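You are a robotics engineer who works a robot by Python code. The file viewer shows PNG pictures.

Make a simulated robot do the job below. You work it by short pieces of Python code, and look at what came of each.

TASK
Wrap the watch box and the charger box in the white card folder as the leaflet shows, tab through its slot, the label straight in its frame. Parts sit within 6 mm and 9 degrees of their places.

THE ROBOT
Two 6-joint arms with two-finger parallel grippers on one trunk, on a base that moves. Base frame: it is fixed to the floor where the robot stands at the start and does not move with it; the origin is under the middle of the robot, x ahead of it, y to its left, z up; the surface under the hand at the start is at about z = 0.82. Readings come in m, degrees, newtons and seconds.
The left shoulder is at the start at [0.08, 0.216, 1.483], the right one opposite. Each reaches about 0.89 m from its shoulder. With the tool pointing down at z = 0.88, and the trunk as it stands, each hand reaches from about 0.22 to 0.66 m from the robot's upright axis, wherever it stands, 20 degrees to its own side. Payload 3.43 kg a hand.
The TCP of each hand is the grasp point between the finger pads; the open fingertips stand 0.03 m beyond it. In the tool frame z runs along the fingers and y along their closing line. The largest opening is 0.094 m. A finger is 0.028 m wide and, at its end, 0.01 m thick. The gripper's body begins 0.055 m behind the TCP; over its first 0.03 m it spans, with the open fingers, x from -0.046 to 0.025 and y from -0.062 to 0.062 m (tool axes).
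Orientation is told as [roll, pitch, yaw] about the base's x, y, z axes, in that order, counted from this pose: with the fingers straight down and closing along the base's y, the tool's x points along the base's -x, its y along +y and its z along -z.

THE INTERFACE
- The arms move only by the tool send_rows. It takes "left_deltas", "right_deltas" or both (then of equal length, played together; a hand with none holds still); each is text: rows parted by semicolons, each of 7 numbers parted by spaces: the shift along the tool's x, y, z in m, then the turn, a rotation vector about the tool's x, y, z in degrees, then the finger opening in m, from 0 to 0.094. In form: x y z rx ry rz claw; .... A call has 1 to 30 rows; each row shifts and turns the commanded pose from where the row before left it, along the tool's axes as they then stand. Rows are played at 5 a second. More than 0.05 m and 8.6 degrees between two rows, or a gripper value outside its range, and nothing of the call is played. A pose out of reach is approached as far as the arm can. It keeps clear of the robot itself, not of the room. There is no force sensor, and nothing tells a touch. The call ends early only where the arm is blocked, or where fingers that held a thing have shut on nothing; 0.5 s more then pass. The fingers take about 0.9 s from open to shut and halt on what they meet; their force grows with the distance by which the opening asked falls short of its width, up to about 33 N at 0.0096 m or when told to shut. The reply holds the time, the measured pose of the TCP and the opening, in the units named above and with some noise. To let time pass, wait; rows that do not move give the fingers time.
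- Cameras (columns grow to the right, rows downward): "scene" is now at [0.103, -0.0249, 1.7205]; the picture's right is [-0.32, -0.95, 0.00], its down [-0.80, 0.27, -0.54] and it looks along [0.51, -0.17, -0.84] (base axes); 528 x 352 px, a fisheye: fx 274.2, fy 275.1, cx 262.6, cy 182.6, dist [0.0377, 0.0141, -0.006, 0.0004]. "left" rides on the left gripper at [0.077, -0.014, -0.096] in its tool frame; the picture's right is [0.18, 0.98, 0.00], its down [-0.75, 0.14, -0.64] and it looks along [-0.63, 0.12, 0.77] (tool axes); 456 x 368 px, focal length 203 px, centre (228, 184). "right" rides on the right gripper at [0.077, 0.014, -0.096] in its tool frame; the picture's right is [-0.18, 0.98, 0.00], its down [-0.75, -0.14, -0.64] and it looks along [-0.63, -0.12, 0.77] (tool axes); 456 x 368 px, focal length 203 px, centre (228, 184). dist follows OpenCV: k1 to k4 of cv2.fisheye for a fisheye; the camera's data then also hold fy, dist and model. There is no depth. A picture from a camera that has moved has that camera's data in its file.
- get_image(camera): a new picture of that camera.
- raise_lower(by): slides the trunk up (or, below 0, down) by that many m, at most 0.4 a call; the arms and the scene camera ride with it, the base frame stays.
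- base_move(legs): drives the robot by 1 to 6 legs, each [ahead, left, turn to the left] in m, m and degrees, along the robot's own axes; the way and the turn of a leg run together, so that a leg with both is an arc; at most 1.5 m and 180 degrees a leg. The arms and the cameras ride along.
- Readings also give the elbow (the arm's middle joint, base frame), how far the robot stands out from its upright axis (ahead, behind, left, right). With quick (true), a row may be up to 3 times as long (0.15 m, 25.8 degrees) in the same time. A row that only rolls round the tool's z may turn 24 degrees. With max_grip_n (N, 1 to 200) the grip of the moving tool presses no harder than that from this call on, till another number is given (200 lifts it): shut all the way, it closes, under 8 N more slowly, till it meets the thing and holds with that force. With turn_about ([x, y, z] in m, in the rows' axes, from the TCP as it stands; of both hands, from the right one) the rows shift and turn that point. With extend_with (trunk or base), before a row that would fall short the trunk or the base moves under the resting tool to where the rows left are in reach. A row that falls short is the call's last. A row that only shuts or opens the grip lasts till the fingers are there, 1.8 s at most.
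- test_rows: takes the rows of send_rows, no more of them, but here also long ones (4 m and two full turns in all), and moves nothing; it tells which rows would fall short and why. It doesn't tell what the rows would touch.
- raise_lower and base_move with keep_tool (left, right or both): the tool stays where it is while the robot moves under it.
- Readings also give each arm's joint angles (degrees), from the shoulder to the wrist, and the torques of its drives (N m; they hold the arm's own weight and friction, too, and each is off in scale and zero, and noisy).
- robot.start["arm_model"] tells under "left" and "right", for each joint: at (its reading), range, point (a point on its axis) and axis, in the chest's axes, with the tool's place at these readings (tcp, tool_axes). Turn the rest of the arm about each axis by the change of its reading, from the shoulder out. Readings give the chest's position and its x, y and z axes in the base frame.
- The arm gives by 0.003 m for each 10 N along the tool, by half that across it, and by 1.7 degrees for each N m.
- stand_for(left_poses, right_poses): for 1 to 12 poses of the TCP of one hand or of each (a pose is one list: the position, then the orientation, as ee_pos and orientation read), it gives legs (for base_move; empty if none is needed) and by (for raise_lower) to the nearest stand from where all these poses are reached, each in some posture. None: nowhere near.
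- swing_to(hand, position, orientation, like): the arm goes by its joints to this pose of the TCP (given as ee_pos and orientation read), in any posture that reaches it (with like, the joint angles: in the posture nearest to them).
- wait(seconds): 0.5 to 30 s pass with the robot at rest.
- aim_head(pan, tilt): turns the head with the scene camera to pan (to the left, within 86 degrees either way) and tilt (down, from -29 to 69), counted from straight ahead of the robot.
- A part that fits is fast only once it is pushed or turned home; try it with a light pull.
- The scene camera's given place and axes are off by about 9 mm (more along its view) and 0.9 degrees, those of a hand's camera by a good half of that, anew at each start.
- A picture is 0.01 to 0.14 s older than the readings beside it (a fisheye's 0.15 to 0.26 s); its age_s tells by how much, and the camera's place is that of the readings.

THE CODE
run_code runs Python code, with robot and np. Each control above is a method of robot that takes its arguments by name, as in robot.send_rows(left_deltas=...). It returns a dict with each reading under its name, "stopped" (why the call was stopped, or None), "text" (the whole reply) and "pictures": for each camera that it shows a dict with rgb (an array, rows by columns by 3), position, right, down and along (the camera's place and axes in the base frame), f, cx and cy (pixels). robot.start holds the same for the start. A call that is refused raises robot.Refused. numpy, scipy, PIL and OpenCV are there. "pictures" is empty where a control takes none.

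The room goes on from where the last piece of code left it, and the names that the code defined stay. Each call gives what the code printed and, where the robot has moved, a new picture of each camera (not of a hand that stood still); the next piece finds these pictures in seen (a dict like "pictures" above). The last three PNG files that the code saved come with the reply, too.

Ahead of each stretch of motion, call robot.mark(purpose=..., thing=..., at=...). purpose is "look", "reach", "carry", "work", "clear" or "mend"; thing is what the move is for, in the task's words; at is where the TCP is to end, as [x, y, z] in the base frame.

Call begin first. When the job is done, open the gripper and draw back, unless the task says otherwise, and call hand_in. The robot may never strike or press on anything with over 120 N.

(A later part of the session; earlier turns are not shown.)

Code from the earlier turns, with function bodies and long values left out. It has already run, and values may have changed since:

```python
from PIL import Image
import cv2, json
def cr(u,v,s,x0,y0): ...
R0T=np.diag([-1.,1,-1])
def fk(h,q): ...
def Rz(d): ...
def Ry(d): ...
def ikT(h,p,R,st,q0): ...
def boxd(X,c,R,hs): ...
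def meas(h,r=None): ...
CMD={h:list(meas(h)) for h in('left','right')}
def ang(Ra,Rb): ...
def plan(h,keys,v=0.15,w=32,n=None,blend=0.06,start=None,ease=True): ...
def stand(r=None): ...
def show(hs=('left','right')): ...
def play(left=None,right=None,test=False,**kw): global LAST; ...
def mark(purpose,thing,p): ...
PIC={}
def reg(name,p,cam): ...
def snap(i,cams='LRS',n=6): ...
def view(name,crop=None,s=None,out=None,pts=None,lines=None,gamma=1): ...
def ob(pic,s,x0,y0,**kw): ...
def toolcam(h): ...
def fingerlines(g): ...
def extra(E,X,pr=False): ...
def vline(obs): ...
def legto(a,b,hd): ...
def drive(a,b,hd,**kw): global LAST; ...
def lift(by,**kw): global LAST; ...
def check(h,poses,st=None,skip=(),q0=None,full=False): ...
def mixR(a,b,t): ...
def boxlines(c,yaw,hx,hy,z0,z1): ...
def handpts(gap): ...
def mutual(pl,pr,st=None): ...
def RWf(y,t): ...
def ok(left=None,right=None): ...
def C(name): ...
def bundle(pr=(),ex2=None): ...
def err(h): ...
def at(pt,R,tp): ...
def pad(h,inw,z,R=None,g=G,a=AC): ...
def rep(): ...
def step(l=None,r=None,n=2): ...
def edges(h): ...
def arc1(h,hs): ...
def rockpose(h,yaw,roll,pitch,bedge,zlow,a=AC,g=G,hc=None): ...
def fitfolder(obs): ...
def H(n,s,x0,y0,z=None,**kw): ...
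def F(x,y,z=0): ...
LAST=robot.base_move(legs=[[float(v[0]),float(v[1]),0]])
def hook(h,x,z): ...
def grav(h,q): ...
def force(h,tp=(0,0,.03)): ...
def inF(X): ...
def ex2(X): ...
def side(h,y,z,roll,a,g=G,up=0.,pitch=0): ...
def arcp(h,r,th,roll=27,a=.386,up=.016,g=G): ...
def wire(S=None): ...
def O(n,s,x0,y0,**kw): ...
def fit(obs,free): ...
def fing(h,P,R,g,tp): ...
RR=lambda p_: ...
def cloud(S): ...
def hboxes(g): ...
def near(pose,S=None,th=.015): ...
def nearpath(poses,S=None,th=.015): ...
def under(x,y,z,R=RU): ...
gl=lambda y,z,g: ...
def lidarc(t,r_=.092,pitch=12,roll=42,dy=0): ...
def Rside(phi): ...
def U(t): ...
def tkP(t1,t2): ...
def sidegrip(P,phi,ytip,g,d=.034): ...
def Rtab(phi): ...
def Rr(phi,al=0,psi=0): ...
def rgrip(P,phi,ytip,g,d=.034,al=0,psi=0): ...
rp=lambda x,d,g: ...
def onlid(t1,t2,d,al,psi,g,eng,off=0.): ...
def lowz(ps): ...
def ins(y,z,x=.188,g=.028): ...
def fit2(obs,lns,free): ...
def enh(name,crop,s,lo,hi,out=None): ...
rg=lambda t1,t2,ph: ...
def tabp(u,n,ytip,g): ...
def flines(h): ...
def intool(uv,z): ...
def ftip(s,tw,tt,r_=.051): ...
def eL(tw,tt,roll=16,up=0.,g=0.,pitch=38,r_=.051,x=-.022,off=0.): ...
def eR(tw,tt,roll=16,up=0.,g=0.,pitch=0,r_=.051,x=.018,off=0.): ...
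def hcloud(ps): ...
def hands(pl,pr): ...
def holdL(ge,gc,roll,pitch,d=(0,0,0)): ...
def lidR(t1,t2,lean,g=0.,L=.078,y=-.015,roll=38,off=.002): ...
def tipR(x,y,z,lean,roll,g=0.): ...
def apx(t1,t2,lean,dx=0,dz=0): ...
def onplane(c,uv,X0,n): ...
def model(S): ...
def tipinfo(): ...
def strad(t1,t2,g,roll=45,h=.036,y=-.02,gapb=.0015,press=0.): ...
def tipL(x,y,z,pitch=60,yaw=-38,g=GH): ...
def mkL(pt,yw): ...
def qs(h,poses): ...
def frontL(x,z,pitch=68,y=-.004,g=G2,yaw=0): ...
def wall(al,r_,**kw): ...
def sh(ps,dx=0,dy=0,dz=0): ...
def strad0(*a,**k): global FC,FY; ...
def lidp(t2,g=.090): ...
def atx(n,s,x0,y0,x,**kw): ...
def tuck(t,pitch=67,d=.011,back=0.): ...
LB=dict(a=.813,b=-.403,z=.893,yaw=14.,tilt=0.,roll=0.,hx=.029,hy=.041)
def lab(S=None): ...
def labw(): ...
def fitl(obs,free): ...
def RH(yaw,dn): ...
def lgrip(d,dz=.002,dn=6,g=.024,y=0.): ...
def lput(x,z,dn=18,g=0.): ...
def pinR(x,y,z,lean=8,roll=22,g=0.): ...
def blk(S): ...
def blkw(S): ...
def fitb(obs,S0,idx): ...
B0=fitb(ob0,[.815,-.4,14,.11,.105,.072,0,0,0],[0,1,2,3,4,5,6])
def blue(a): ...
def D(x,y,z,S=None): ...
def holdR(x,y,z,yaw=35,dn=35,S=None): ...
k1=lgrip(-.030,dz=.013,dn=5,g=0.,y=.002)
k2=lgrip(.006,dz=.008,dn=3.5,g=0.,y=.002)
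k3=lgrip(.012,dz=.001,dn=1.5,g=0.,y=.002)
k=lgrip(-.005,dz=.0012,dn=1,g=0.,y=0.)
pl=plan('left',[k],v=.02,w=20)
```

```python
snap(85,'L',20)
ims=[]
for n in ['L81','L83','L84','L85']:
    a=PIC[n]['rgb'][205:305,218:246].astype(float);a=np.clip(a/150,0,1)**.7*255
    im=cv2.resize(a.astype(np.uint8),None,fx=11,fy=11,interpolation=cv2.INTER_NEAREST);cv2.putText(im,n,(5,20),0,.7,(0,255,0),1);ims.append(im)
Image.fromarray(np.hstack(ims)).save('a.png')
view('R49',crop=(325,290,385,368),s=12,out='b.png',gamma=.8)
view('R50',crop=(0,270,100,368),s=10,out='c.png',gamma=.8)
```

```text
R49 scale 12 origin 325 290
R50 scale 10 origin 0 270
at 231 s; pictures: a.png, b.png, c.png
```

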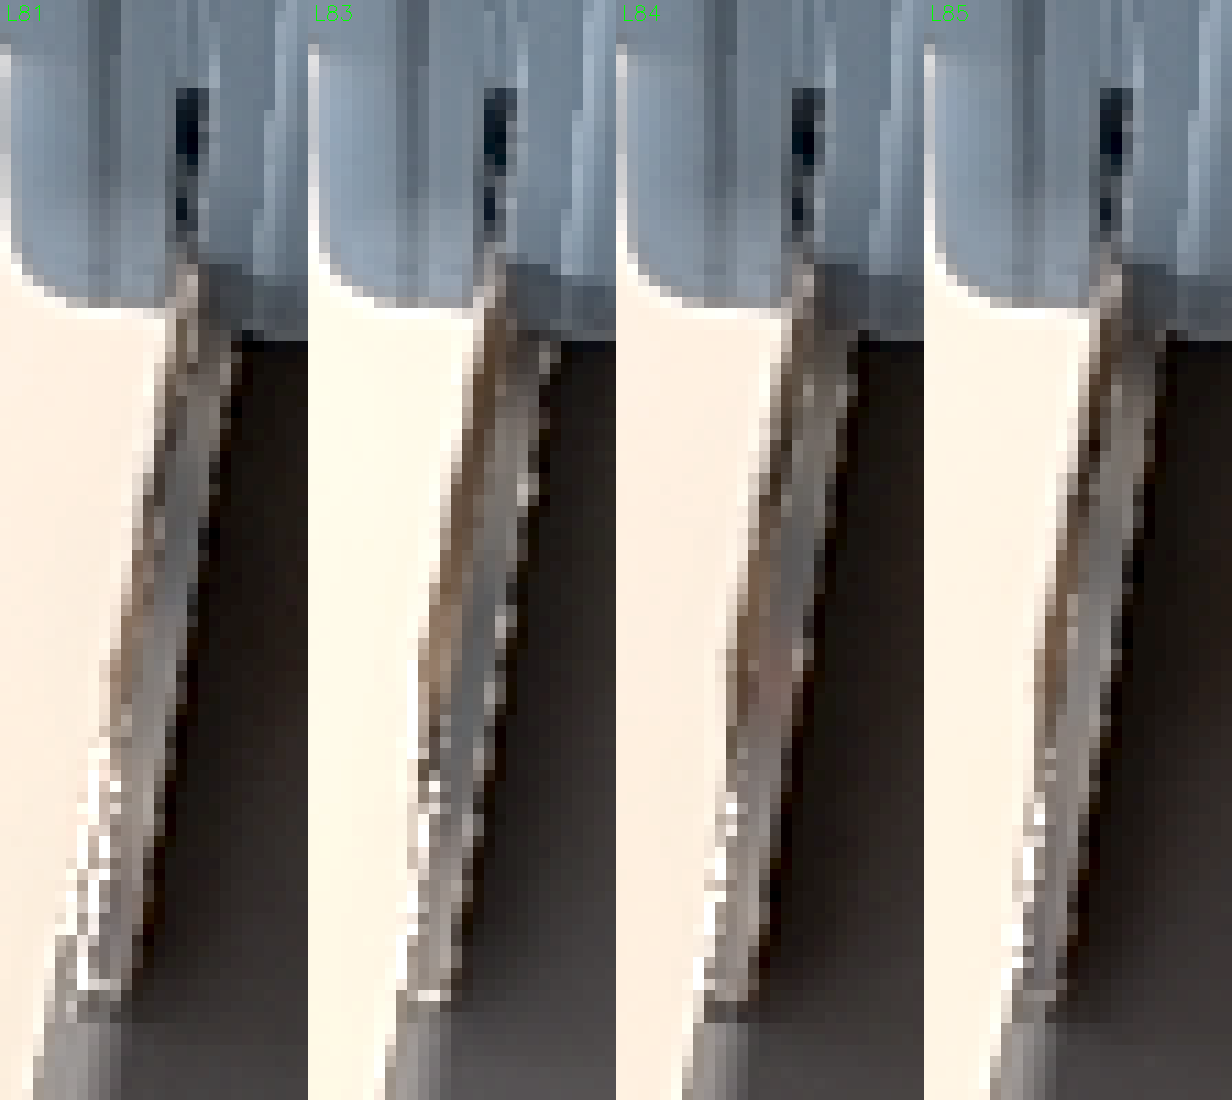

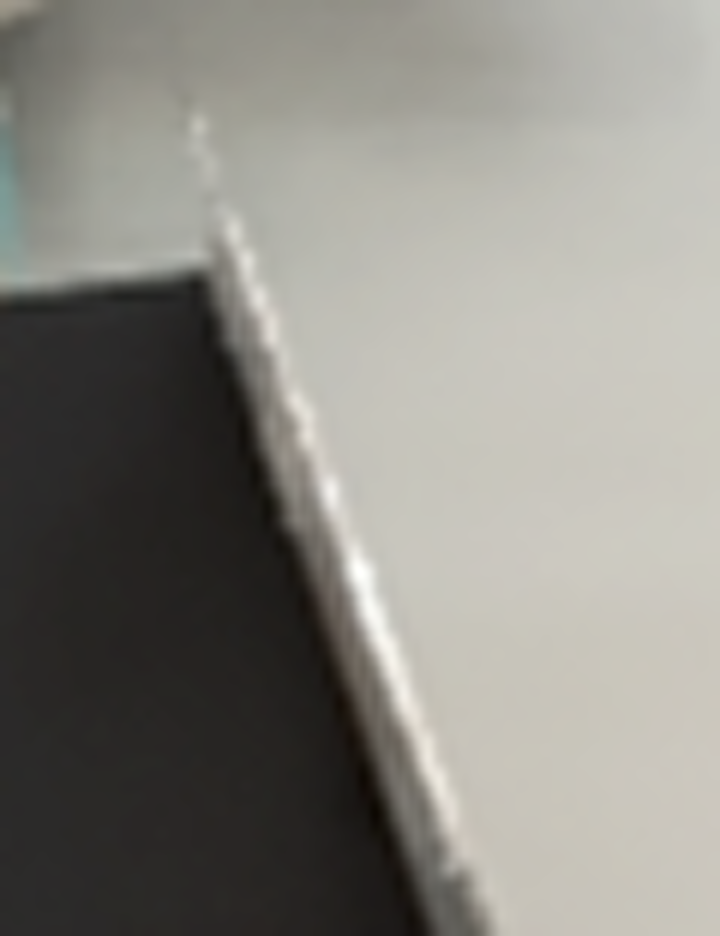

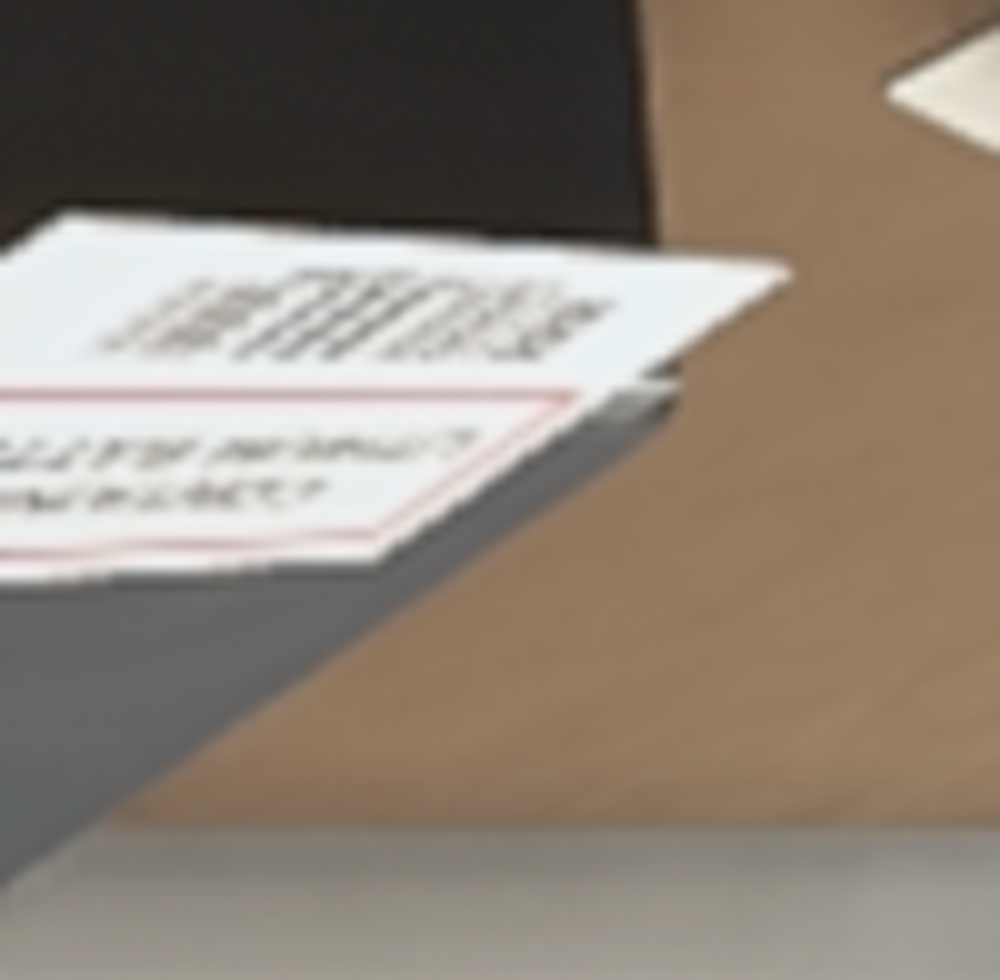

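```python
ob2=O('L85',5,200,170,tLF=(133,737),bLF=(712,860),bRF=(608,110),tLB=(103,812),bLB=(457,897))+O('S85',12,130,100,tLB=(135,278),tRB=(466,125),tRF=(594,318),tLF=(243,490),bLF=(308,645),bRF=(646,478))
B2=fitb(ob2,B0,[0,1,2]);print(B2[:2]-B0[:2])
LB0=dict(LB);LB['a']+=B2[0]-B0[0];LB['b']+=B2[1]-B0[1];print(LB)
ql0=np.array([-24,29,0,50,-95,-39,12.])
for s_ in ([.08,-.485,0,1.32],[.08,-.485,0,1.38],[.14,-.485,0,1.38],[.14,-.485,0,1.44],[.08,-.38,0,1.32],[.08,-.38,0,1.36],[.14,-.40,0,1.38],[.16,-.42,0,1.42]):
    print('==',s_)
    check('left',[lgrip(.02,dz=0,dn=-2)],st=s_,q0=ql0,skip=('label','leaflet','block'))
    for yaw,dn in((45,35),(60,45)):
        check('right',[holdR(.036,-.012,0,yaw,dn,B2)],st=s_,q0=np.array([-15,40,0,50,40,-40,130.]),skip=('table','block'))
```

```text
[ 0.8053 -0.4057 14.8478  0.1108  0.1182  0.0713  0.0015  0.      0.    ] [3.9 1.  2.5 0.7 0.4 1.4 0.7 0.2 1.3 1.1 0.4]
[-0.0131 -0.005 ]
{'a': np.float64(0.7983555032367967), 'b': np.float64(-0.4082936038093906), 'z': 0.8945, 'yaw': 14.579348844434696, 'tilt': 0, 'roll': 0, 'hx': 0.028741023400431633, 'hy': 0.04102068661427563}
== [0.08, -0.485, 0, 1.32]
left end q [ -26.   18.    0.   60. -106.  -43.   19.] margin 58.1 ikerr 0.0 dq 11 {'table': 0.012, 'box': -0.013}
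right end q [-16.  39.   0.  53.  33. -46. 138.] margin 33.9 ikerr 0.0001 dq 8 {'label': -0.003}
right end q [-15.  53.   0.  32.  37. -56. 121.] margin 29.6 ikerr 0.0 dq 18 {'label': -0.003}
== [0.08, -0.485, 0, 1.38]
left end q [ -26.   25.    0.   37. -120.  -49.   40.] margin 35.3 ikerr 0.0 dq 28 {'table': 0.012, 'box': -0.006}
right end q [-16.  43.   0.  35.  44. -35. 125.] margin 33.3 ikerr 0.0 dq 15 {'label': -0.003}
right end q [-15.  59.   0.  10.  45. -43. 109.] margin 8.0 ikerr 0.0228 dq 40 {'label': -0.003}
== [0.14, -0.485, 0, 1.38]
left end q [ -30.   12.    0.   57. -112.  -50.   30.] margin 52.0 ikerr 0.0 dq 18 {'table': 0.012, 'box': -0.008}
right end q [-18.  28.   0.  62.  33. -43. 138.] margin 33.7 ikerr 0.0 dq 12 {'label': -0.003}
right end q [-16.  38.   0.  50.  36. -58. 125.] margin 47.2 ikerr 0.0 dq 18 {'label': -0.003}
== [0.14, -0.485, 0, 1.44]
left end q [ -30.   25.    0.   22. -126.  -60.   53.] margin 20.2 ikerr 0.0 dq 41 {'table': 0.012, 'box': -0.004}
right end q [-18.  31.   0.  45.  44. -32. 125.] margin 42.9 ikerr 0.0 dq 9 {'label': -0.003}
right end q [-16.  44.   0.  26.  44. -44. 111.] margin 24.4 ikerr 0.0 dq 24 {'label': -0.003}
== [0.08, -0.38, 0, 1.32]
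left end q [ -37.   31.    0.   39. -107.  -55.   26.] margin 36.8 ikerr 0.0 dq 16 {'table': 0.012, 'box': -0.008}
right end q [ -6.  35.   0.  61.  39. -55. 130.] margin 42.1 ikerr 0.0 dq 15 {'label': -0.003}
right end q [ -5.  47.   0.  44.  39. -67. 117.] margin 42.2 ikerr 0.0 dq 27 {'label': -0.003}
== [0.08, -0.38, 0, 1.36]
left end q [ -37.   41.    0.   13. -117.  -61.   44.] margin 11.2 ikerr 0.0225 dq 37 {'table': 0.012, 'box': -0.004}
right end q [ -6.  35.   0.  52.  43. -49. 123.] margin 48.6 ikerr 0.0 dq 9 {'label': -0.003}
right end q [ -5.  49.   0.  32.  42. -59. 110.] margin 29.7 ikerr 0.0 dq 20 {'label': -0.003}
== [0.14, -0.4, 0, 1.38]
left end q [ -40.   24.    0.   39. -110.  -60.   33.] margin 37.2 ikerr 0.0 dq 21 {'table': 0.012, 'box': -0.005}
right end q [ -9.  24.   0.  68.  39. -50. 130.] margin 42.2 ikerr 0.0 dq 18 {'label': -0.003}
right end q [ -8.  34.   0.  57.  38. -65. 119.] margin 49.8 ikerr 0.0 dq 25 {'label': -0.003}
== [0.16, -0.42, 0, 1.42]
left end q [ -39.   25.    0.   28. -115.  -63.   44.] margin 25.8 ikerr 0.0001 dq 32 {'table': 0.012, 'box': -0.004}
right end q [-12.  22.   0.  64.  41. -44. 127.] margin 44.7 ikerr 0.0 dq 18 {'label': -0.003}
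right end q [-10.  31.   0.  54.  39. -59. 117.] margin 52.2 ikerr 0.0 dq 19 {'label': -0.003}
at 231 s; pictures: none, as the robot has not moved
```

```python
print(handpts(0.).round(3))
snap(85,'R',6)
st=stand();q=LAST['left_joint angles'];pts=fk('left',q)[2]@Rz(st[2]).T+[st[0],st[1],st[3]];print(pts.round(3))
def circ(c,r,cam):
    d=c-cam;d/=np.linalg.norm(d);e1=np.cross(d,[0,1,.1]);e1/=np.linalg.norm(e1);e2=np.cross(d,e1);t=np.linspace(0,2*np.pi,25)[:,None];return list(c+r*(np.cos(t)*e1+np.sin(t)*e2))
for n,kw in(('S85',dict(crop=(110,130,290,330),s=5,out='a.png')),('R85',dict(s=2,out='b.png'))):
    cam=C(n)['position'];view(n,lines=[circ(pts[5],.038,cam)]+[circ(pts[5]+(pts[4]-pts[5])*t,.03,cam) for t in(.3,.6,.9)]+[list(pts[3:])],gamma=.7,**kw)
```

```text
[[-0.014  0.     0.03   0.   ]
 [-0.014  0.008  0.03   0.   ]
 [ 0.014  0.     0.03   0.   ]
 [ 0.014  0.008  0.03   0.   ]
 [-0.014  0.     0.022  0.   ]
 [-0.014  0.011  0.022  0.   ]
 [ 0.014  0.     0.022  0.   ]
 [ 0.014  0.011  0.022  0.   ]
 [-0.014  0.     0.012  0.   ]
 [-0.014  0.012  0.012  0.   ]
 [ 0.014  0.     0.012  0.   ]
 [ 0.014  0.012  0.012  0.   ]
 [-0.014  0.     0.008  0.   ]
 [-0.014  0.018  0.008  0.   ]
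 [ 0.014  0.     0.008  0.   ]
 [ 0.014  0.018  0.008  0.   ]
 [-0.014  0.    -0.02   0.   ]
 [-0.014  0.02  -0.02   0.   ]
 [ 0.014  0.    -0.02   0.   ]
 [ 0.014  0.02  -0.02   0.   ]
 [-0.014  0.    -0.04   0.   ]
 [-0.014  0.018 -0.04   0.   ]
 [ 0.014  0.    -0.04   0.   ]
 [ 0.014  0.018 -0.04   0.   ]
 [-0.022  0.045 -0.05   0.   ]
 [-0.022  0.045 -0.085  0.   ]
 [ 0.022  0.045 -0.05   0.   ]
 [ 0.022  0.045 -0.085  0.   ]
 [-0.014 -0.     0.03   0.   ]
 [-0.014 -0.008  0.03   0.   ]
 [ 0.014 -0.     0.03   0.   ]
 [ 0.014 -0.008  0.03   0.   ]
 [-0.014 -0.     0.022  0.   ]
 [-0.014 -0.011  0.022  0.   ]
 [ 0.014 -0.     0.022  0.   ]
 [ 0.014 -0.011  0.022  0.   ]
 [-0.014 -0.     0.012  0.   ]
 [-0.014 -0.012  0.012  0.   ]
 [ 0.014 -0.     0.012  0.   ]
 [ 0.014 -0.012  0.012  0.   ]
 [-0.014 -0.     0.008  0.   ]
 [-0.014 -0.018  0.008  0.   ]
 [ 0.014 -0.     0.008  0.   ]
 [ 0.014 -0.018  0.008  0.   ]
 [-0.014 -0.    -0.02   0.   ]
 [-0.014 -0.02  -0.02   0.   ]
 [ 0.014 -0.    -0.02   0.   ]
 [ 0.014 -0.02  -0.02   0.   ]
 [-0.014 -0.    -0.04   0.   ]
 [-0.014 -0.018 -0.04   0.   ]
 [ 0.014 -0.    -0.04   0.   ]
 [ 0.014 -0.018 -0.04   0.   ]
 [-0.022 -0.045 -0.05   0.   ]
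 [-0.022 -0.045 -0.085  0.   ]
 [ 0.022 -0.045 -0.05   0.   ]
 [ 0.022 -0.045 -0.085  0.   ]
 [-0.026 -0.045 -0.055  0.   ]
 [-0.026 -0.02  -0.055  0.   ]
 [-0.026  0.    -0.055  0.   ]
 [-0.026  0.02  -0.055  0.   ]
 [-0.026  0.045 -0.055  0.   ]
 [-0.029 -0.057 -0.075  0.   ]
 [-0.029 -0.03  -0.075  0.   ]
 [-0.029  0.    -0.075  0.   ]
 [-0.029  0.03  -0.075  0.   ]
 [-0.029  0.057 -0.075  0.   ]
 [-0.029 -0.057 -0.12   0.   ]
 [-0.029 -0.03  -0.12   0.   ]
 [-0.029  0.    -0.12   0.   ]
 [-0.029  0.03  -0.12   0.   ]
 [-0.029  0.057 -0.12   0.   ]
 [ 0.    -0.045 -0.055  0.   ]
 [ 0.    -0.02  -0.055  0.   ]
 [ 0.     0.    -0.055  0.   ]
 [ 0.     0.02  -0.055  0.   ]
 [ 0.     0.045 -0.055  0.   ]
 [ 0.    -0.057 -0.075  0.   ]
 [ 0.    -0.03  -0.075  0.   ]
 [ 0.     0.    -0.075  0.   ]
 [ 0.     0.03  -0.075  0.   ]
 [ 0.     0.057 -0.075  0.   ]
 [ 0.    -0.057 -0.12   0.   ]
 [ 0.    -0.03  -0.12   0.   ]
 [ 0.     0.    -0.12   0.   ]
 [ 0.     0.03  -0.12   0.   ]
 [ 0.     0.057 -0.12   0.   ]
 [ 0.026 -0.045 -0.055  0.   ]
 [ 0.026 -0.02  -0.055  0.   ]
 [ 0.026  0.    -0.055  0.   ]
 [ 0.026  0.02  -0.055  0.   ]
 [ 0.026  0.045 -0.055  0.   ]
 [ 0.029 -0.057 -0.075  0.   ]
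 [ 0.029 -0.03  -0.075  0.   ]
 [ 0.029  0.    -0.075  0.   ]
 [ 0.029  0.03  -0.075  0.   ]
 [ 0.029  0.057 -0.075  0.   ]
 [ 0.029 -0.057 -0.12   0.   ]
 [ 0.029 -0.03  -0.12   0.   ]
 [ 0.029  0.    -0.12   0.   ]
 [ 0.029  0.03  -0.12   0.   ]
 [ 0.029  0.057 -0.12   0.   ]
 [-0.046 -0.022 -0.065  0.   ]
 [-0.046 -0.022 -0.12   0.   ]
 [-0.046  0.022 -0.065  0.   ]
 [-0.046  0.022 -0.12   0.   ]
 [ 0.085  0.    -0.105  0.03 ]
 [ 0.     0.    -0.16   0.04 ]
 [ 0.     0.    -0.205  0.042]]
[[ 0.066 -0.269  1.424]
 [ 0.066 -0.269  1.322]
 [ 0.126 -0.294  1.236]
 [ 0.295 -0.362  1.055]
 [ 0.37  -0.393  0.984]
 [ 0.557 -0.468  0.906]
 [ 0.625 -0.451  0.903]]
S85 scale 5 origin 110 130
R85 scale 2 origin 0 0
at 231 s; pictures: a.png, b.png
```

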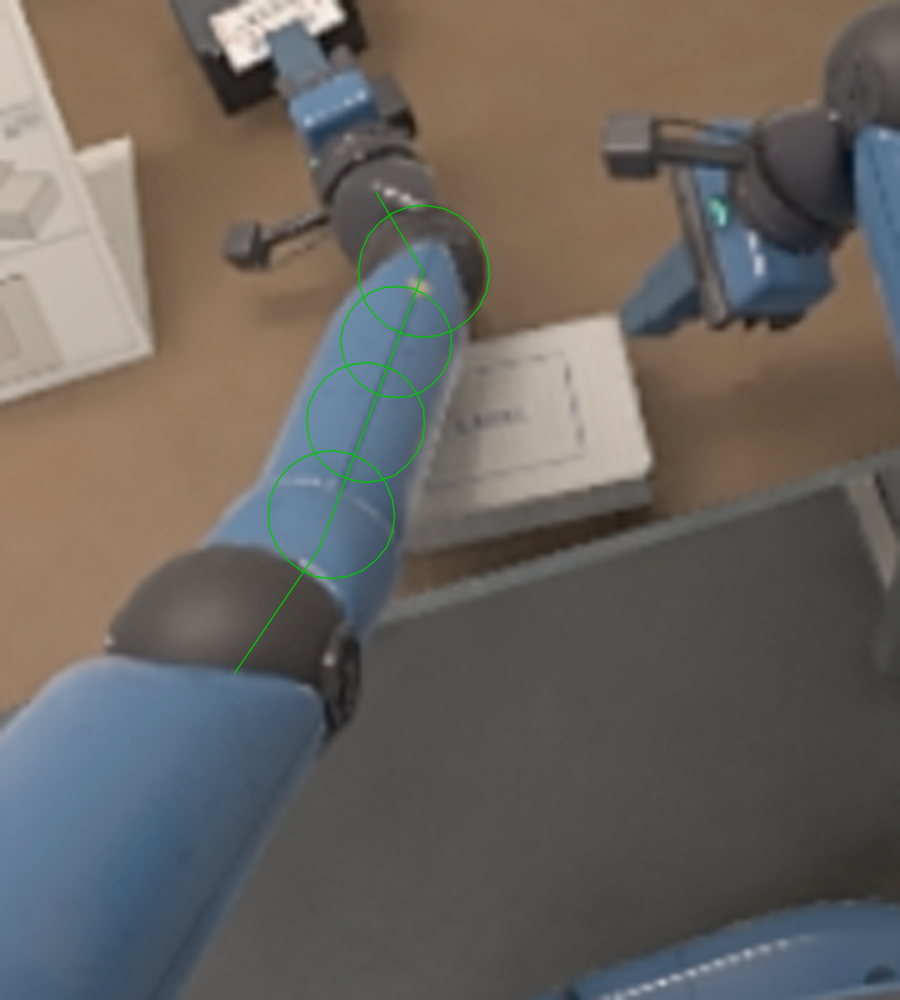

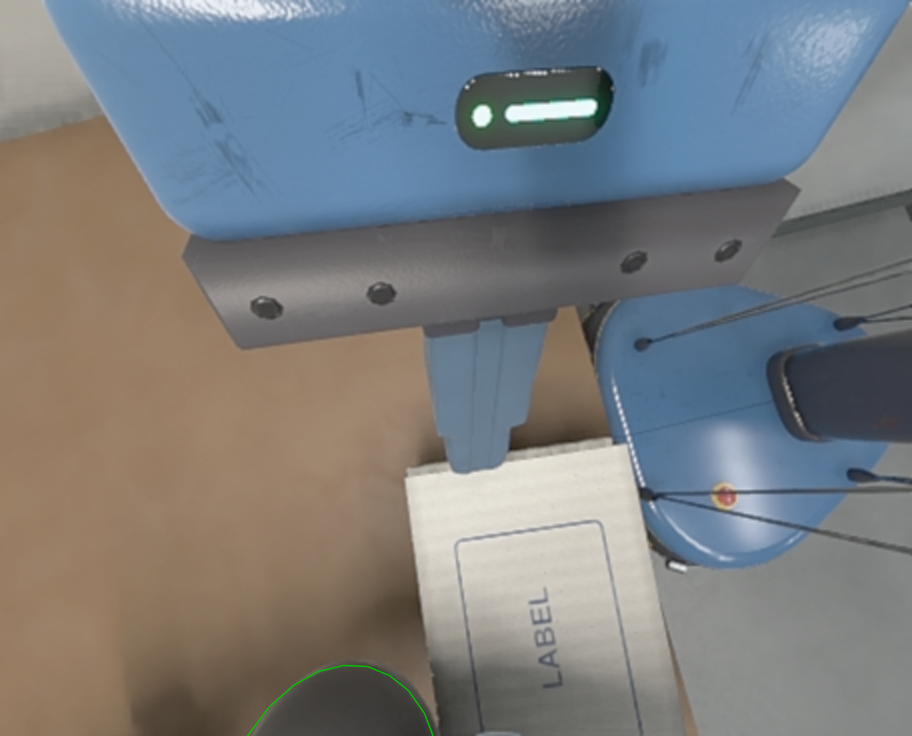

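```python
p,R,g=meas('left');tip=p+R@[0,0,.03];rel=Rz(-LB['yaw'])@(tip-[LB['a'],LB['b'],LB['z']]);print('now d,y,dz',(rel+[LB['hx'],0,0]).round(4))
d0=rel[0]+LB['hx'];y0=rel[1]
k1=lgrip(d0,dz=.001,dn=3,g=0.,y=y0);k2=lgrip(d0+.001,dz=.001,dn=3,g=.012,y=y0);k3=lgrip(d0+.009,dz=.002,dn=3,g=.012,y=y0);k4=lgrip(d0+.009,dz=.0145,dn=2,g=.012,y=y0)
pl=plan('left',[k1],n=2)+[k2]*3+plan('left',[k3,k4],v=.022,start=k2)
check('left',pl,q0=ql0)
if ok(pl):
    mark('mend','label',k4[0])
    play(pl);rep();snap(86,'LS',8)
    view('L86',crop=(200,170,360,360),s=5,gamma=.55,lines=blkw(B2),out='a.png'); view('S86',crop=(130,100,210,180),s=12,lines=labw()+blkw(B2),out='c.png')
```

```text
now d,y,dz [0.0142 0.0009 0.0009]
left end q [ -22.   38.    0.   33. -112.  -40.   29.] margin 25.4 ikerr 0.0001 dq 19 {'leaflet': 0.054, 'block': 0.027, 'table': 0.022, 'label': -0.003, 'box': 0.001}
every row is in reach
left T [ 0.7621 -0.4167  0.9047] [ 86.9  -0.1 -75.6] gap 0.0135 err mm [-1.6 -0.3 -5.3] deg 1.1 q [-21.5, 37.7, 0.0, 32.6, -110.6, -38.9, 28.1] tau [-0.25, 28.87, 0.65, 10.57, -1.94, -1.34, -0.25]
stand [-0.015 -0.484 -0.117  1.323] t 233.3 stopped None
left pad [ 0.7915 -0.4092  0.9098] push [-1.5 -1.1  9.1]
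right pad [ 0.4801 -0.578   0.908 ] push [-0.5 -0.7  1.5]
L86 scale 5 origin 200 170
S86 scale 12 origin 130 100
at 233 s; pictures: scene, left, a.png, c.png
```

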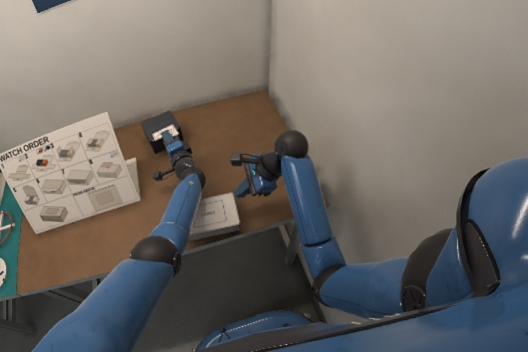

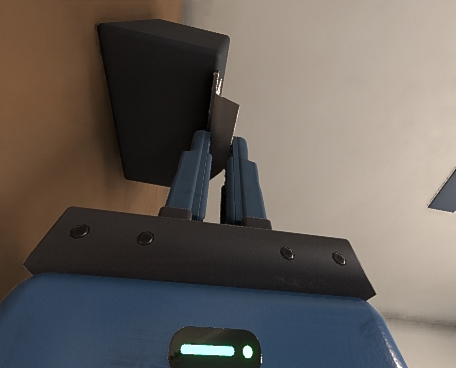

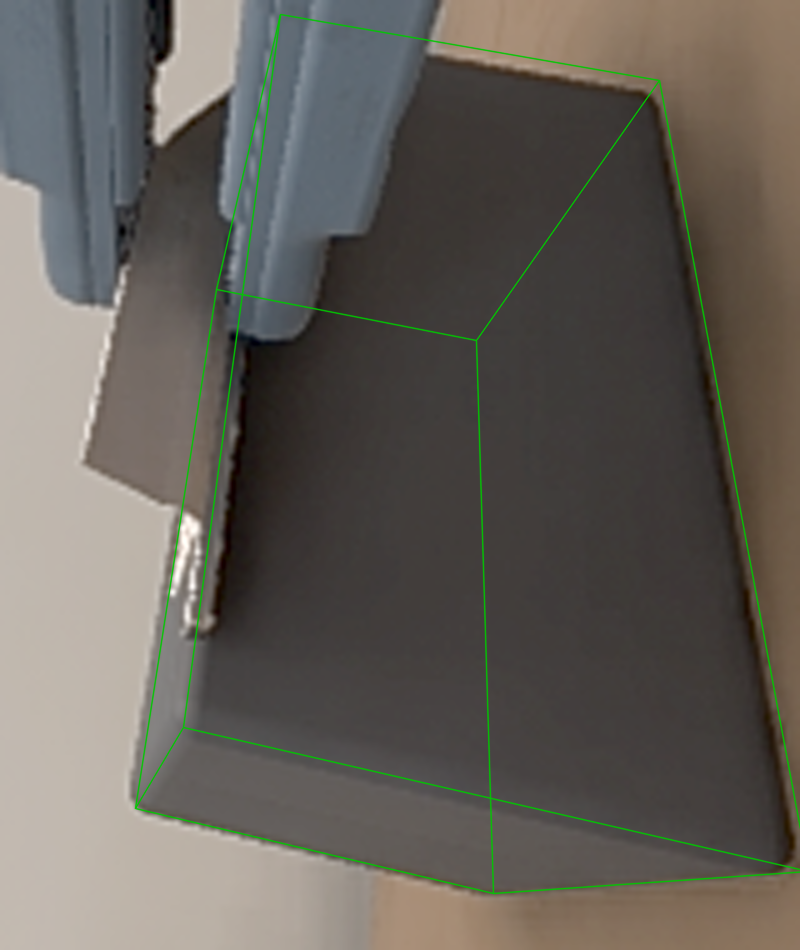

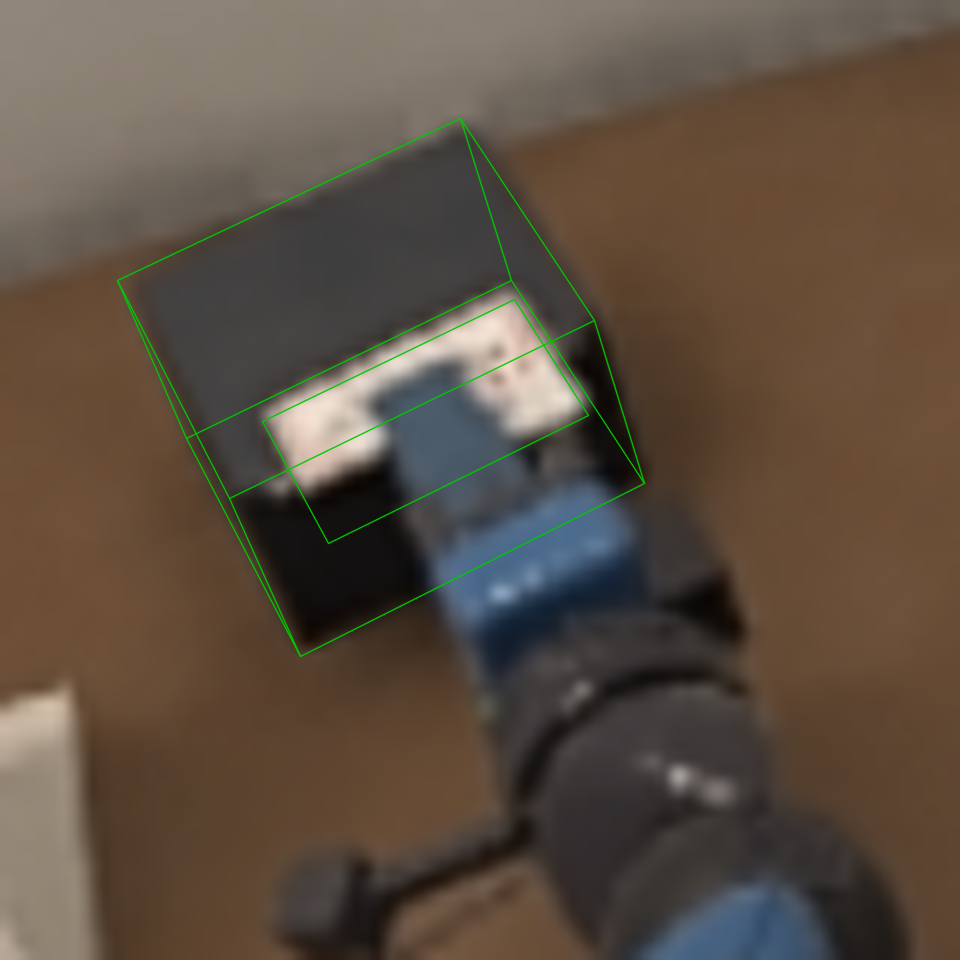

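```python
snap(86,'LS',20)
view('L86',crop=(200,170,280,310),s=8,gamma=.55,out='a.png'); view('S86',crop=(144,116,186,152),s=24,out='c.png')
p,R,g=meas('left');c=C('L86')
def toD(X,S=None):
    S=B2 if S is None else S;return Rz(-S[2])@(np.array(X)-[S[0],S[1],.8928])
print('tip centre',toD(p+R@[0,0,.03]).round(4),'cam',toD(c['position']).round(4))
l_=Rz(B2[2])@[0,1,0]
for nm,uv,ys in(('FL',(85,462),(.04,)),('kink',(160,145),(.0133,0,-.0133,-.02)),('ML',(175,510),(.04,)),('BL',(172,598),(.04,)),('lipL',(200,632),(.048,)),('hid',(230,95),(-.02,-.03,-.04))):
    for y in ys: print(nm,toD(onplane(c,cr(*uv,5,200,170),D(0,y,0,B2),l_)).round(4))
```

```text
L86 scale 8 origin 200 170
S86 scale 24 origin 144 116
tip centre [-0.0146  0.0002  0.0103] cam [-0.1411  0.0789  0.0093]
FL [-0.0255  0.04    0.0165]
kink [-0.0506  0.0133  0.0144]
kink [-0.0323  0.      0.0155]
kink [-0.014  -0.0133  0.0165]
kink [-0.0047 -0.02    0.017 ]
ML [-0.0157  0.04    0.0055]
BL [0.0244 0.04   0.0026]
lipL [ 0.004   0.048  -0.0007]
hid [-0.0208 -0.02    0.0073]
hid [-0.0086 -0.03    0.0071]
hid [ 0.0035 -0.04    0.0069]
at 233 s; pictures: a.png, c.png
```

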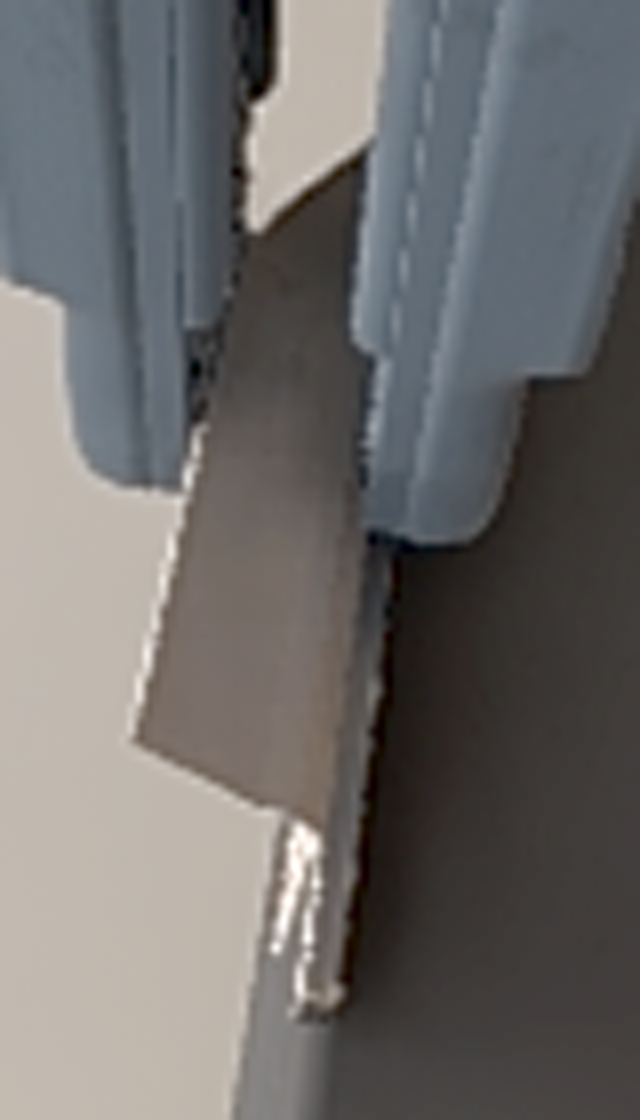

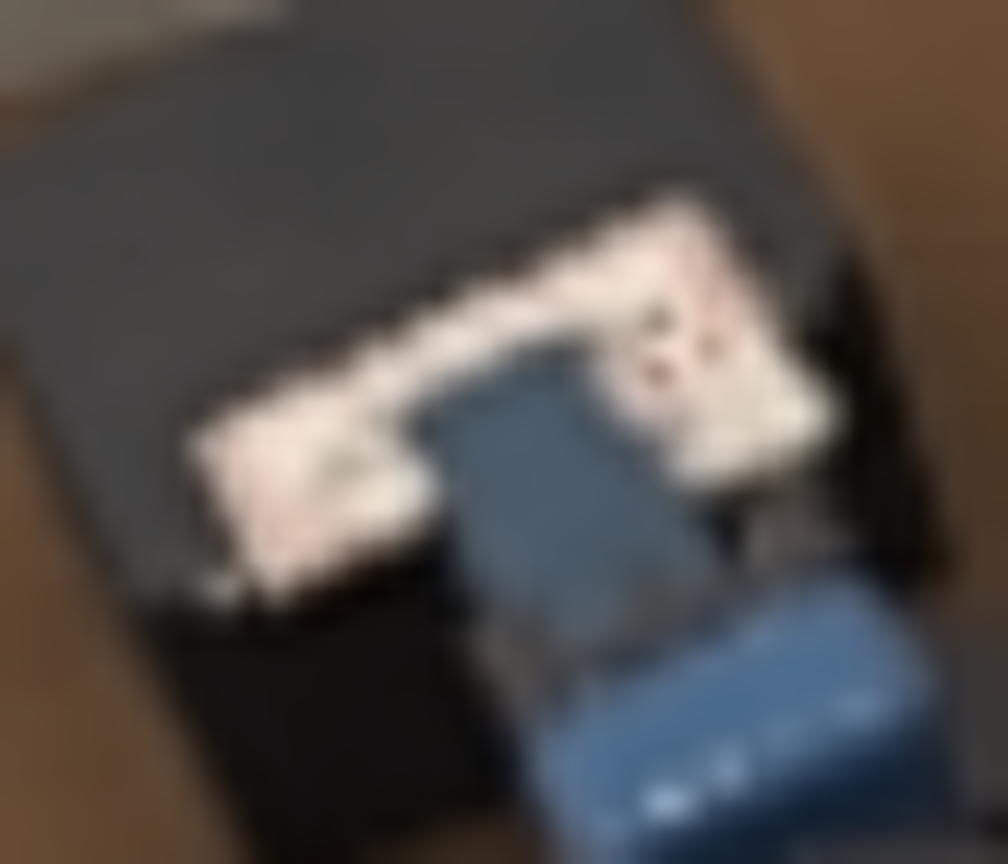

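```python
def peel(x,z,dn,back=.004,g=0.,y=.0002,S=None):
    S=B2 if S is None else S;R=RH(LB['yaw'],dn);return (at(D(x,y,z,S),R,[0,0,.03+back]),R,g)
XH=-.0137
k1=peel(XH,.0027,4,g=.012);k2=peel(XH,.0027,5)
ks=[peel(XH,.0027+.003*min(1,(dn-5)/20),dn) for dn in(14,23,32,41,50)]+[peel(XH,.007,55,back=.011)]
pl=plan('left',[k1],n=3)+[k2]*3+plan('left',ks,v=.03,w=25,n=16,blend=.02,start=k2)
check('left',pl,q0=ql0); print(len(pl)); mutual(pl,[tuple(CMD['right'])])
for ps in pl[5:]: print(toD(ps[0]+ps[1]@[0,0,.034]).round(4),round(float(np.degrees(np.arcsin(-ps[1][2,2])))),end='; ')
ok(pl)
```

```text
left end q [-16.  49.   0.  46. -19. -65. -55.] margin 29.6 ikerr 0.0001 dq 18 {'leaflet': 0.047, 'block': 0.028, 'table': 0.026, 'label': -0.003, 'box': 0.012}
22
between arms 0.082 at 2 of 22
[-0.0137  0.0002  0.0027] 5; [-0.0136  0.0002  0.0029] 6; [-0.0136  0.0002  0.0034] 10; [-0.0137  0.0002  0.0039] 13; [-0.0136  0.0002  0.0044] 17; [-0.0136  0.0002  0.005 ] 20; [-0.0137  0.0002  0.0054] 24; [-0.0136  0.0002  0.0055] 28; [-0.0137  0.0002  0.0057] 31; [-0.0136  0.0002  0.0056] 35; [-0.0136  0.0002  0.0056] 38; [-0.0137  0.0002  0.0057] 42; [-0.0136  0.0002  0.0056] 46; [-0.0137  0.0002  0.0057] 49; [-0.0153  0.0002  0.0085] 52; [-0.0169  0.0002  0.0114] 54; [-0.0177  0.0002  0.0127] 55; every row is in reach
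at 233 s; pictures: scene
```

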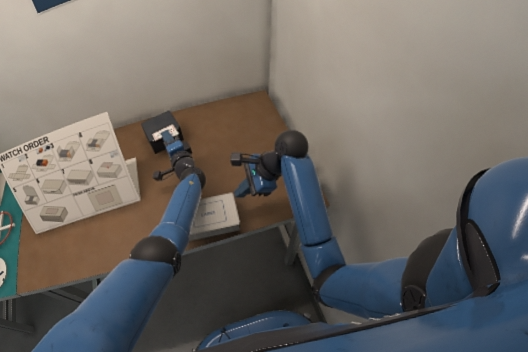

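```python
mark('work','label',pl[-1][0])
play(pl);rep();snap(87,'LS',10)
p,R,g=meas('left');print('tip',toD(p+R@[0,0,.03]).round(4))
view('L87',crop=(130,170,330,340),s=5,gamma=.7,lines=blkw(B2),out='a.png'); view('S87',crop=(130,100,210,180),s=12,lines=labw()+blkw(B2),out='c.png')
```

```text
left T [ 0.7711 -0.4133  0.9255] [ 34.1  -0.4 -76. ] gap 0.0002 err mm [ 1.9  1.6 -7.9] deg 1.1 q [-16.0, 49.0, 0.0, 44.8, -17.8, -64.3, -56.3] tau [0.64, 30.54, 0.25, 9.72, -0.82, 0.32, -0.13]
stand [-0.014 -0.485 -0.125  1.322] t 238.1 stopped None
left pad [ 0.7875 -0.4094  0.9007] push [-6.7  1.6 10.4]
right pad [ 0.4806 -0.579   0.9079] push [ 0.  -0.5  1.4]
tip [-0.0182  0.001   0.0079]
L87 scale 5 origin 130 170
S87 scale 12 origin 130 100
at 238 s; pictures: scene, left, a.png, c.png
```

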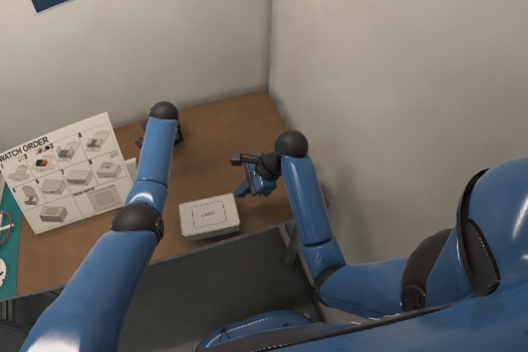

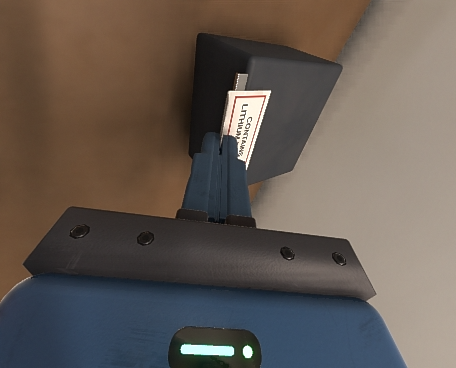

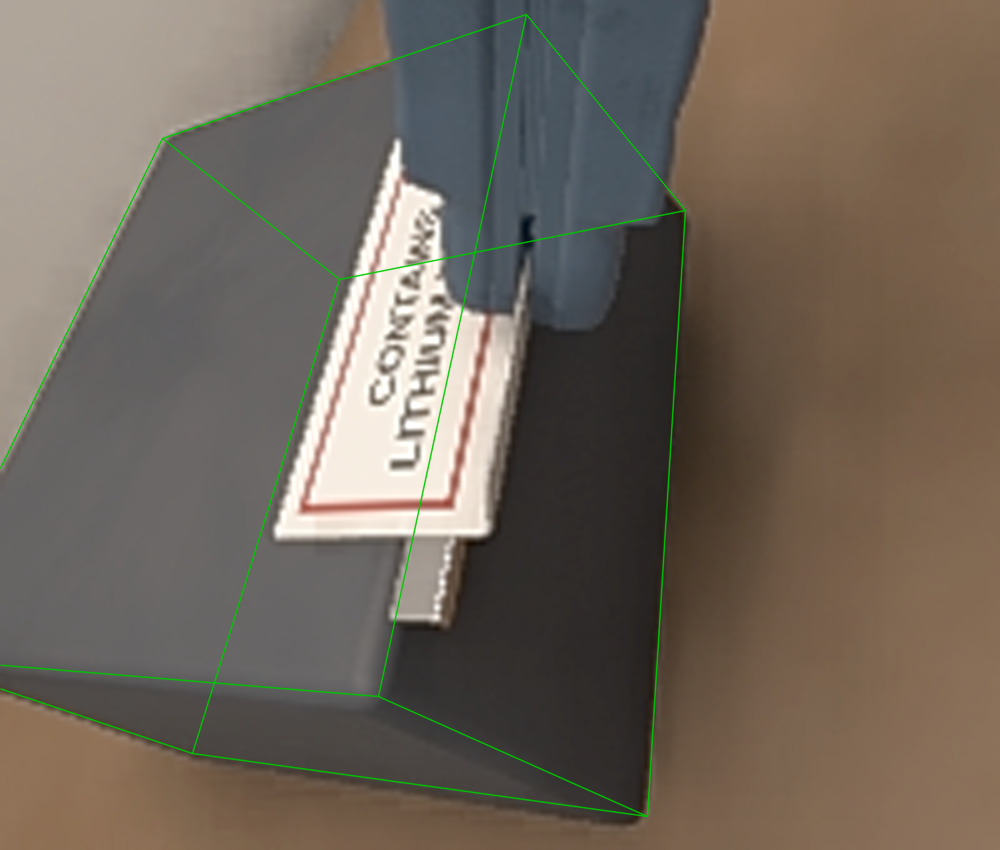

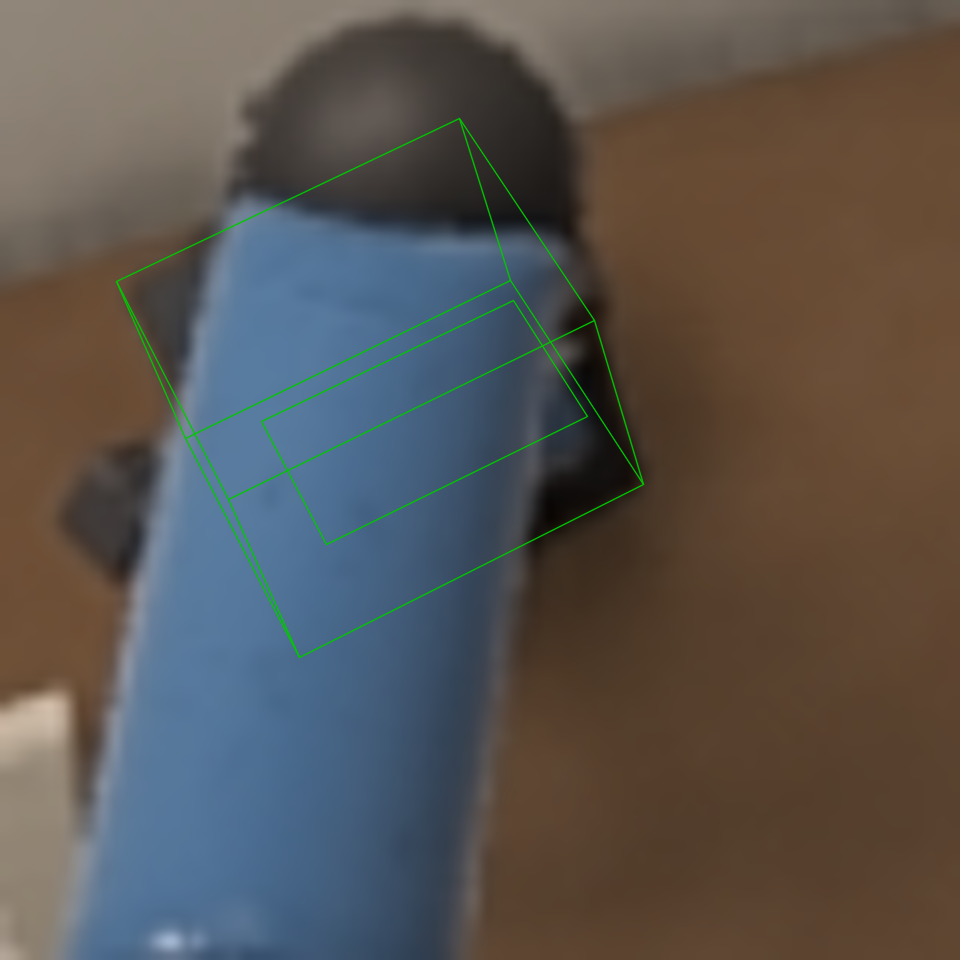

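```python
lp=[tuple(meas('left')),peel(XH,.03,55,back=.04)]
def hd(pl,ps):
    return min(round(float(boxd((X-ps[0])@ps[1],np.array(c),np.eye(3),np.array(hs)).min())*1000) for a in pl for n1,X in hcloud(a) for n2,(c,hs) in hboxes(ps[2]).items())
for yaw in(45,60,75,90):
  for dn in(25,40):
    ps=holdR(.04,-.015,0,yaw,dn,B2);o=[]
    for s_ in ([.06,-.485,0,1.32],[.09,-.485,0,1.32],[.12,-.485,0,1.32],[.15,-.485,0,1.32],[.06,-.485,12,1.32],[.09,-.485,12,1.32]):
        q,e,m,pts=ikT('right',ps[0],ps[1],s_,np.array([-15,40,0,50,40,-50,120.]));o.append((int(q[3]),round(e*1000)))
    print(yaw,dn,'hand gap',hd(lp,ps),o)
for s_ in ([.09,-.485,0,1.32],[.12,-.485,0,1.32],[.06,-.485,12,1.32],[.09,-.485,12,1.32]):
    print(s_);check('left',lp,st=s_,skip=('label','block'))
    for ps in(lput(-.02,.062,18),lput(-.02,.062,35),lput(-.05,.08,35)):
        q,e,m,pts=ikT('left',ps[0],ps[1],s_,np.array([-49,-16,0,111,-61,-50,-23.]));print('   ',q.round(0),round(e,4),round(m),pts[5].round(3))
```

```text
45 25 hand gap -14 [(42, 0), (55, 0), (66, 0), (74, 0), (62, 0), (71, 0)]
45 40 hand gap -21 [(38, 0), (53, 0), (64, 0), (73, 0), (60, 0), (70, 0)]
60 25 hand gap 0 [(-5, 7), (39, 0), (53, 0), (64, 0), (48, 0), (60, 0)]
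60 40 hand gap -11 [(27, 9), (39, 0), (54, 0), (65, 0), (49, 0), (61, 0)]
75 25 hand gap 20 [(15, 50), (18, 24), (25, 0), (46, 0), (30, 6), (38, 0)]
75 40 hand gap 8 [(10, 46), (11, 22), (34, 0), (51, 0), (16, 0), (45, 0)]
90 25 hand gap 31 [(15, 95), (17, 69), (21, 42), (28, 15), (23, 53), (29, 26)]
90 40 hand gap 26 [(11, 81), (15, 59), (19, 30), (15, 0), (21, 40), (27, 12)]
[0.09, -0.485, 0, 1.32]
left end q [-21.  29.   0.  91. -19. -90. -60.] margin 24.8 ikerr 0.0 dq 36 {'leaflet': 0.041, 'table': 0.076}
    [-73. -24.   0. 118. -70. -70. -10.] 0.0 29 [ 0.23  -0.464  0.956]
    [-65. -22.   0. 127. -47. -76. -30.] 0.0 20 [ 0.261 -0.467  1.018]
    [-72. -23.   0. 131. -50. -83. -28.] 0.0 16 [ 0.231 -0.464  1.036]
[0.12, -0.485, 0, 1.32]
left end q [-22.  25.   0.  98. -20. -93. -60.] margin 21.8 ikerr 0.0 dq 44 {'leaflet': 0.041, 'table': 0.076}
    [-81. -25.   0. 118. -71. -78.  -7.] 0.0 26 [ 0.23  -0.464  0.956]
    [-73. -23.   0. 128. -50. -81. -25.] 0.0 19 [ 0.261 -0.467  1.018]
    [-81. -24.   0. 132. -53. -89. -22.] 0.0 15 [ 0.231 -0.464  1.036]
[0.06, -0.485, 12, 1.32]
left end q [-31.  42.   0.  69. -19. -81. -58.] margin 34.5 ikerr 0.0 dq 14 {'leaflet': 0.041, 'table': 0.076}
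    [-68. -17.   0. 112. -64. -56. -20.] 0.0 35 [ 0.23  -0.464  0.956]
    [-63. -13.   0. 120. -40. -68. -42.] 0.0 27 [ 0.261 -0.467  1.018]
    [-68. -16.   0. 126. -42. -74. -40.] 0.0 21 [ 0.231 -0.464  1.036]
[0.09, -0.485, 12, 1.32]
left end q [-32.  37.   0.  78. -19. -85. -58.] margin 30.3 ikerr 0.0001 dq 22 {'leaflet': 0.041, 'table': 0.076}
    [-75. -20.   0. 114. -67. -61. -16.] 0.0 32 [ 0.23  -0.464  0.956]
    [-69. -16.   0. 123. -43. -71. -37.] 0.0 24 [ 0.261 -0.467  1.018]
    [-74. -18.   0. 128. -45. -77. -35.] 0.0 19 [ 0.231 -0.464  1.036]
at 238 s; pictures: none, as the robot has not moved
```

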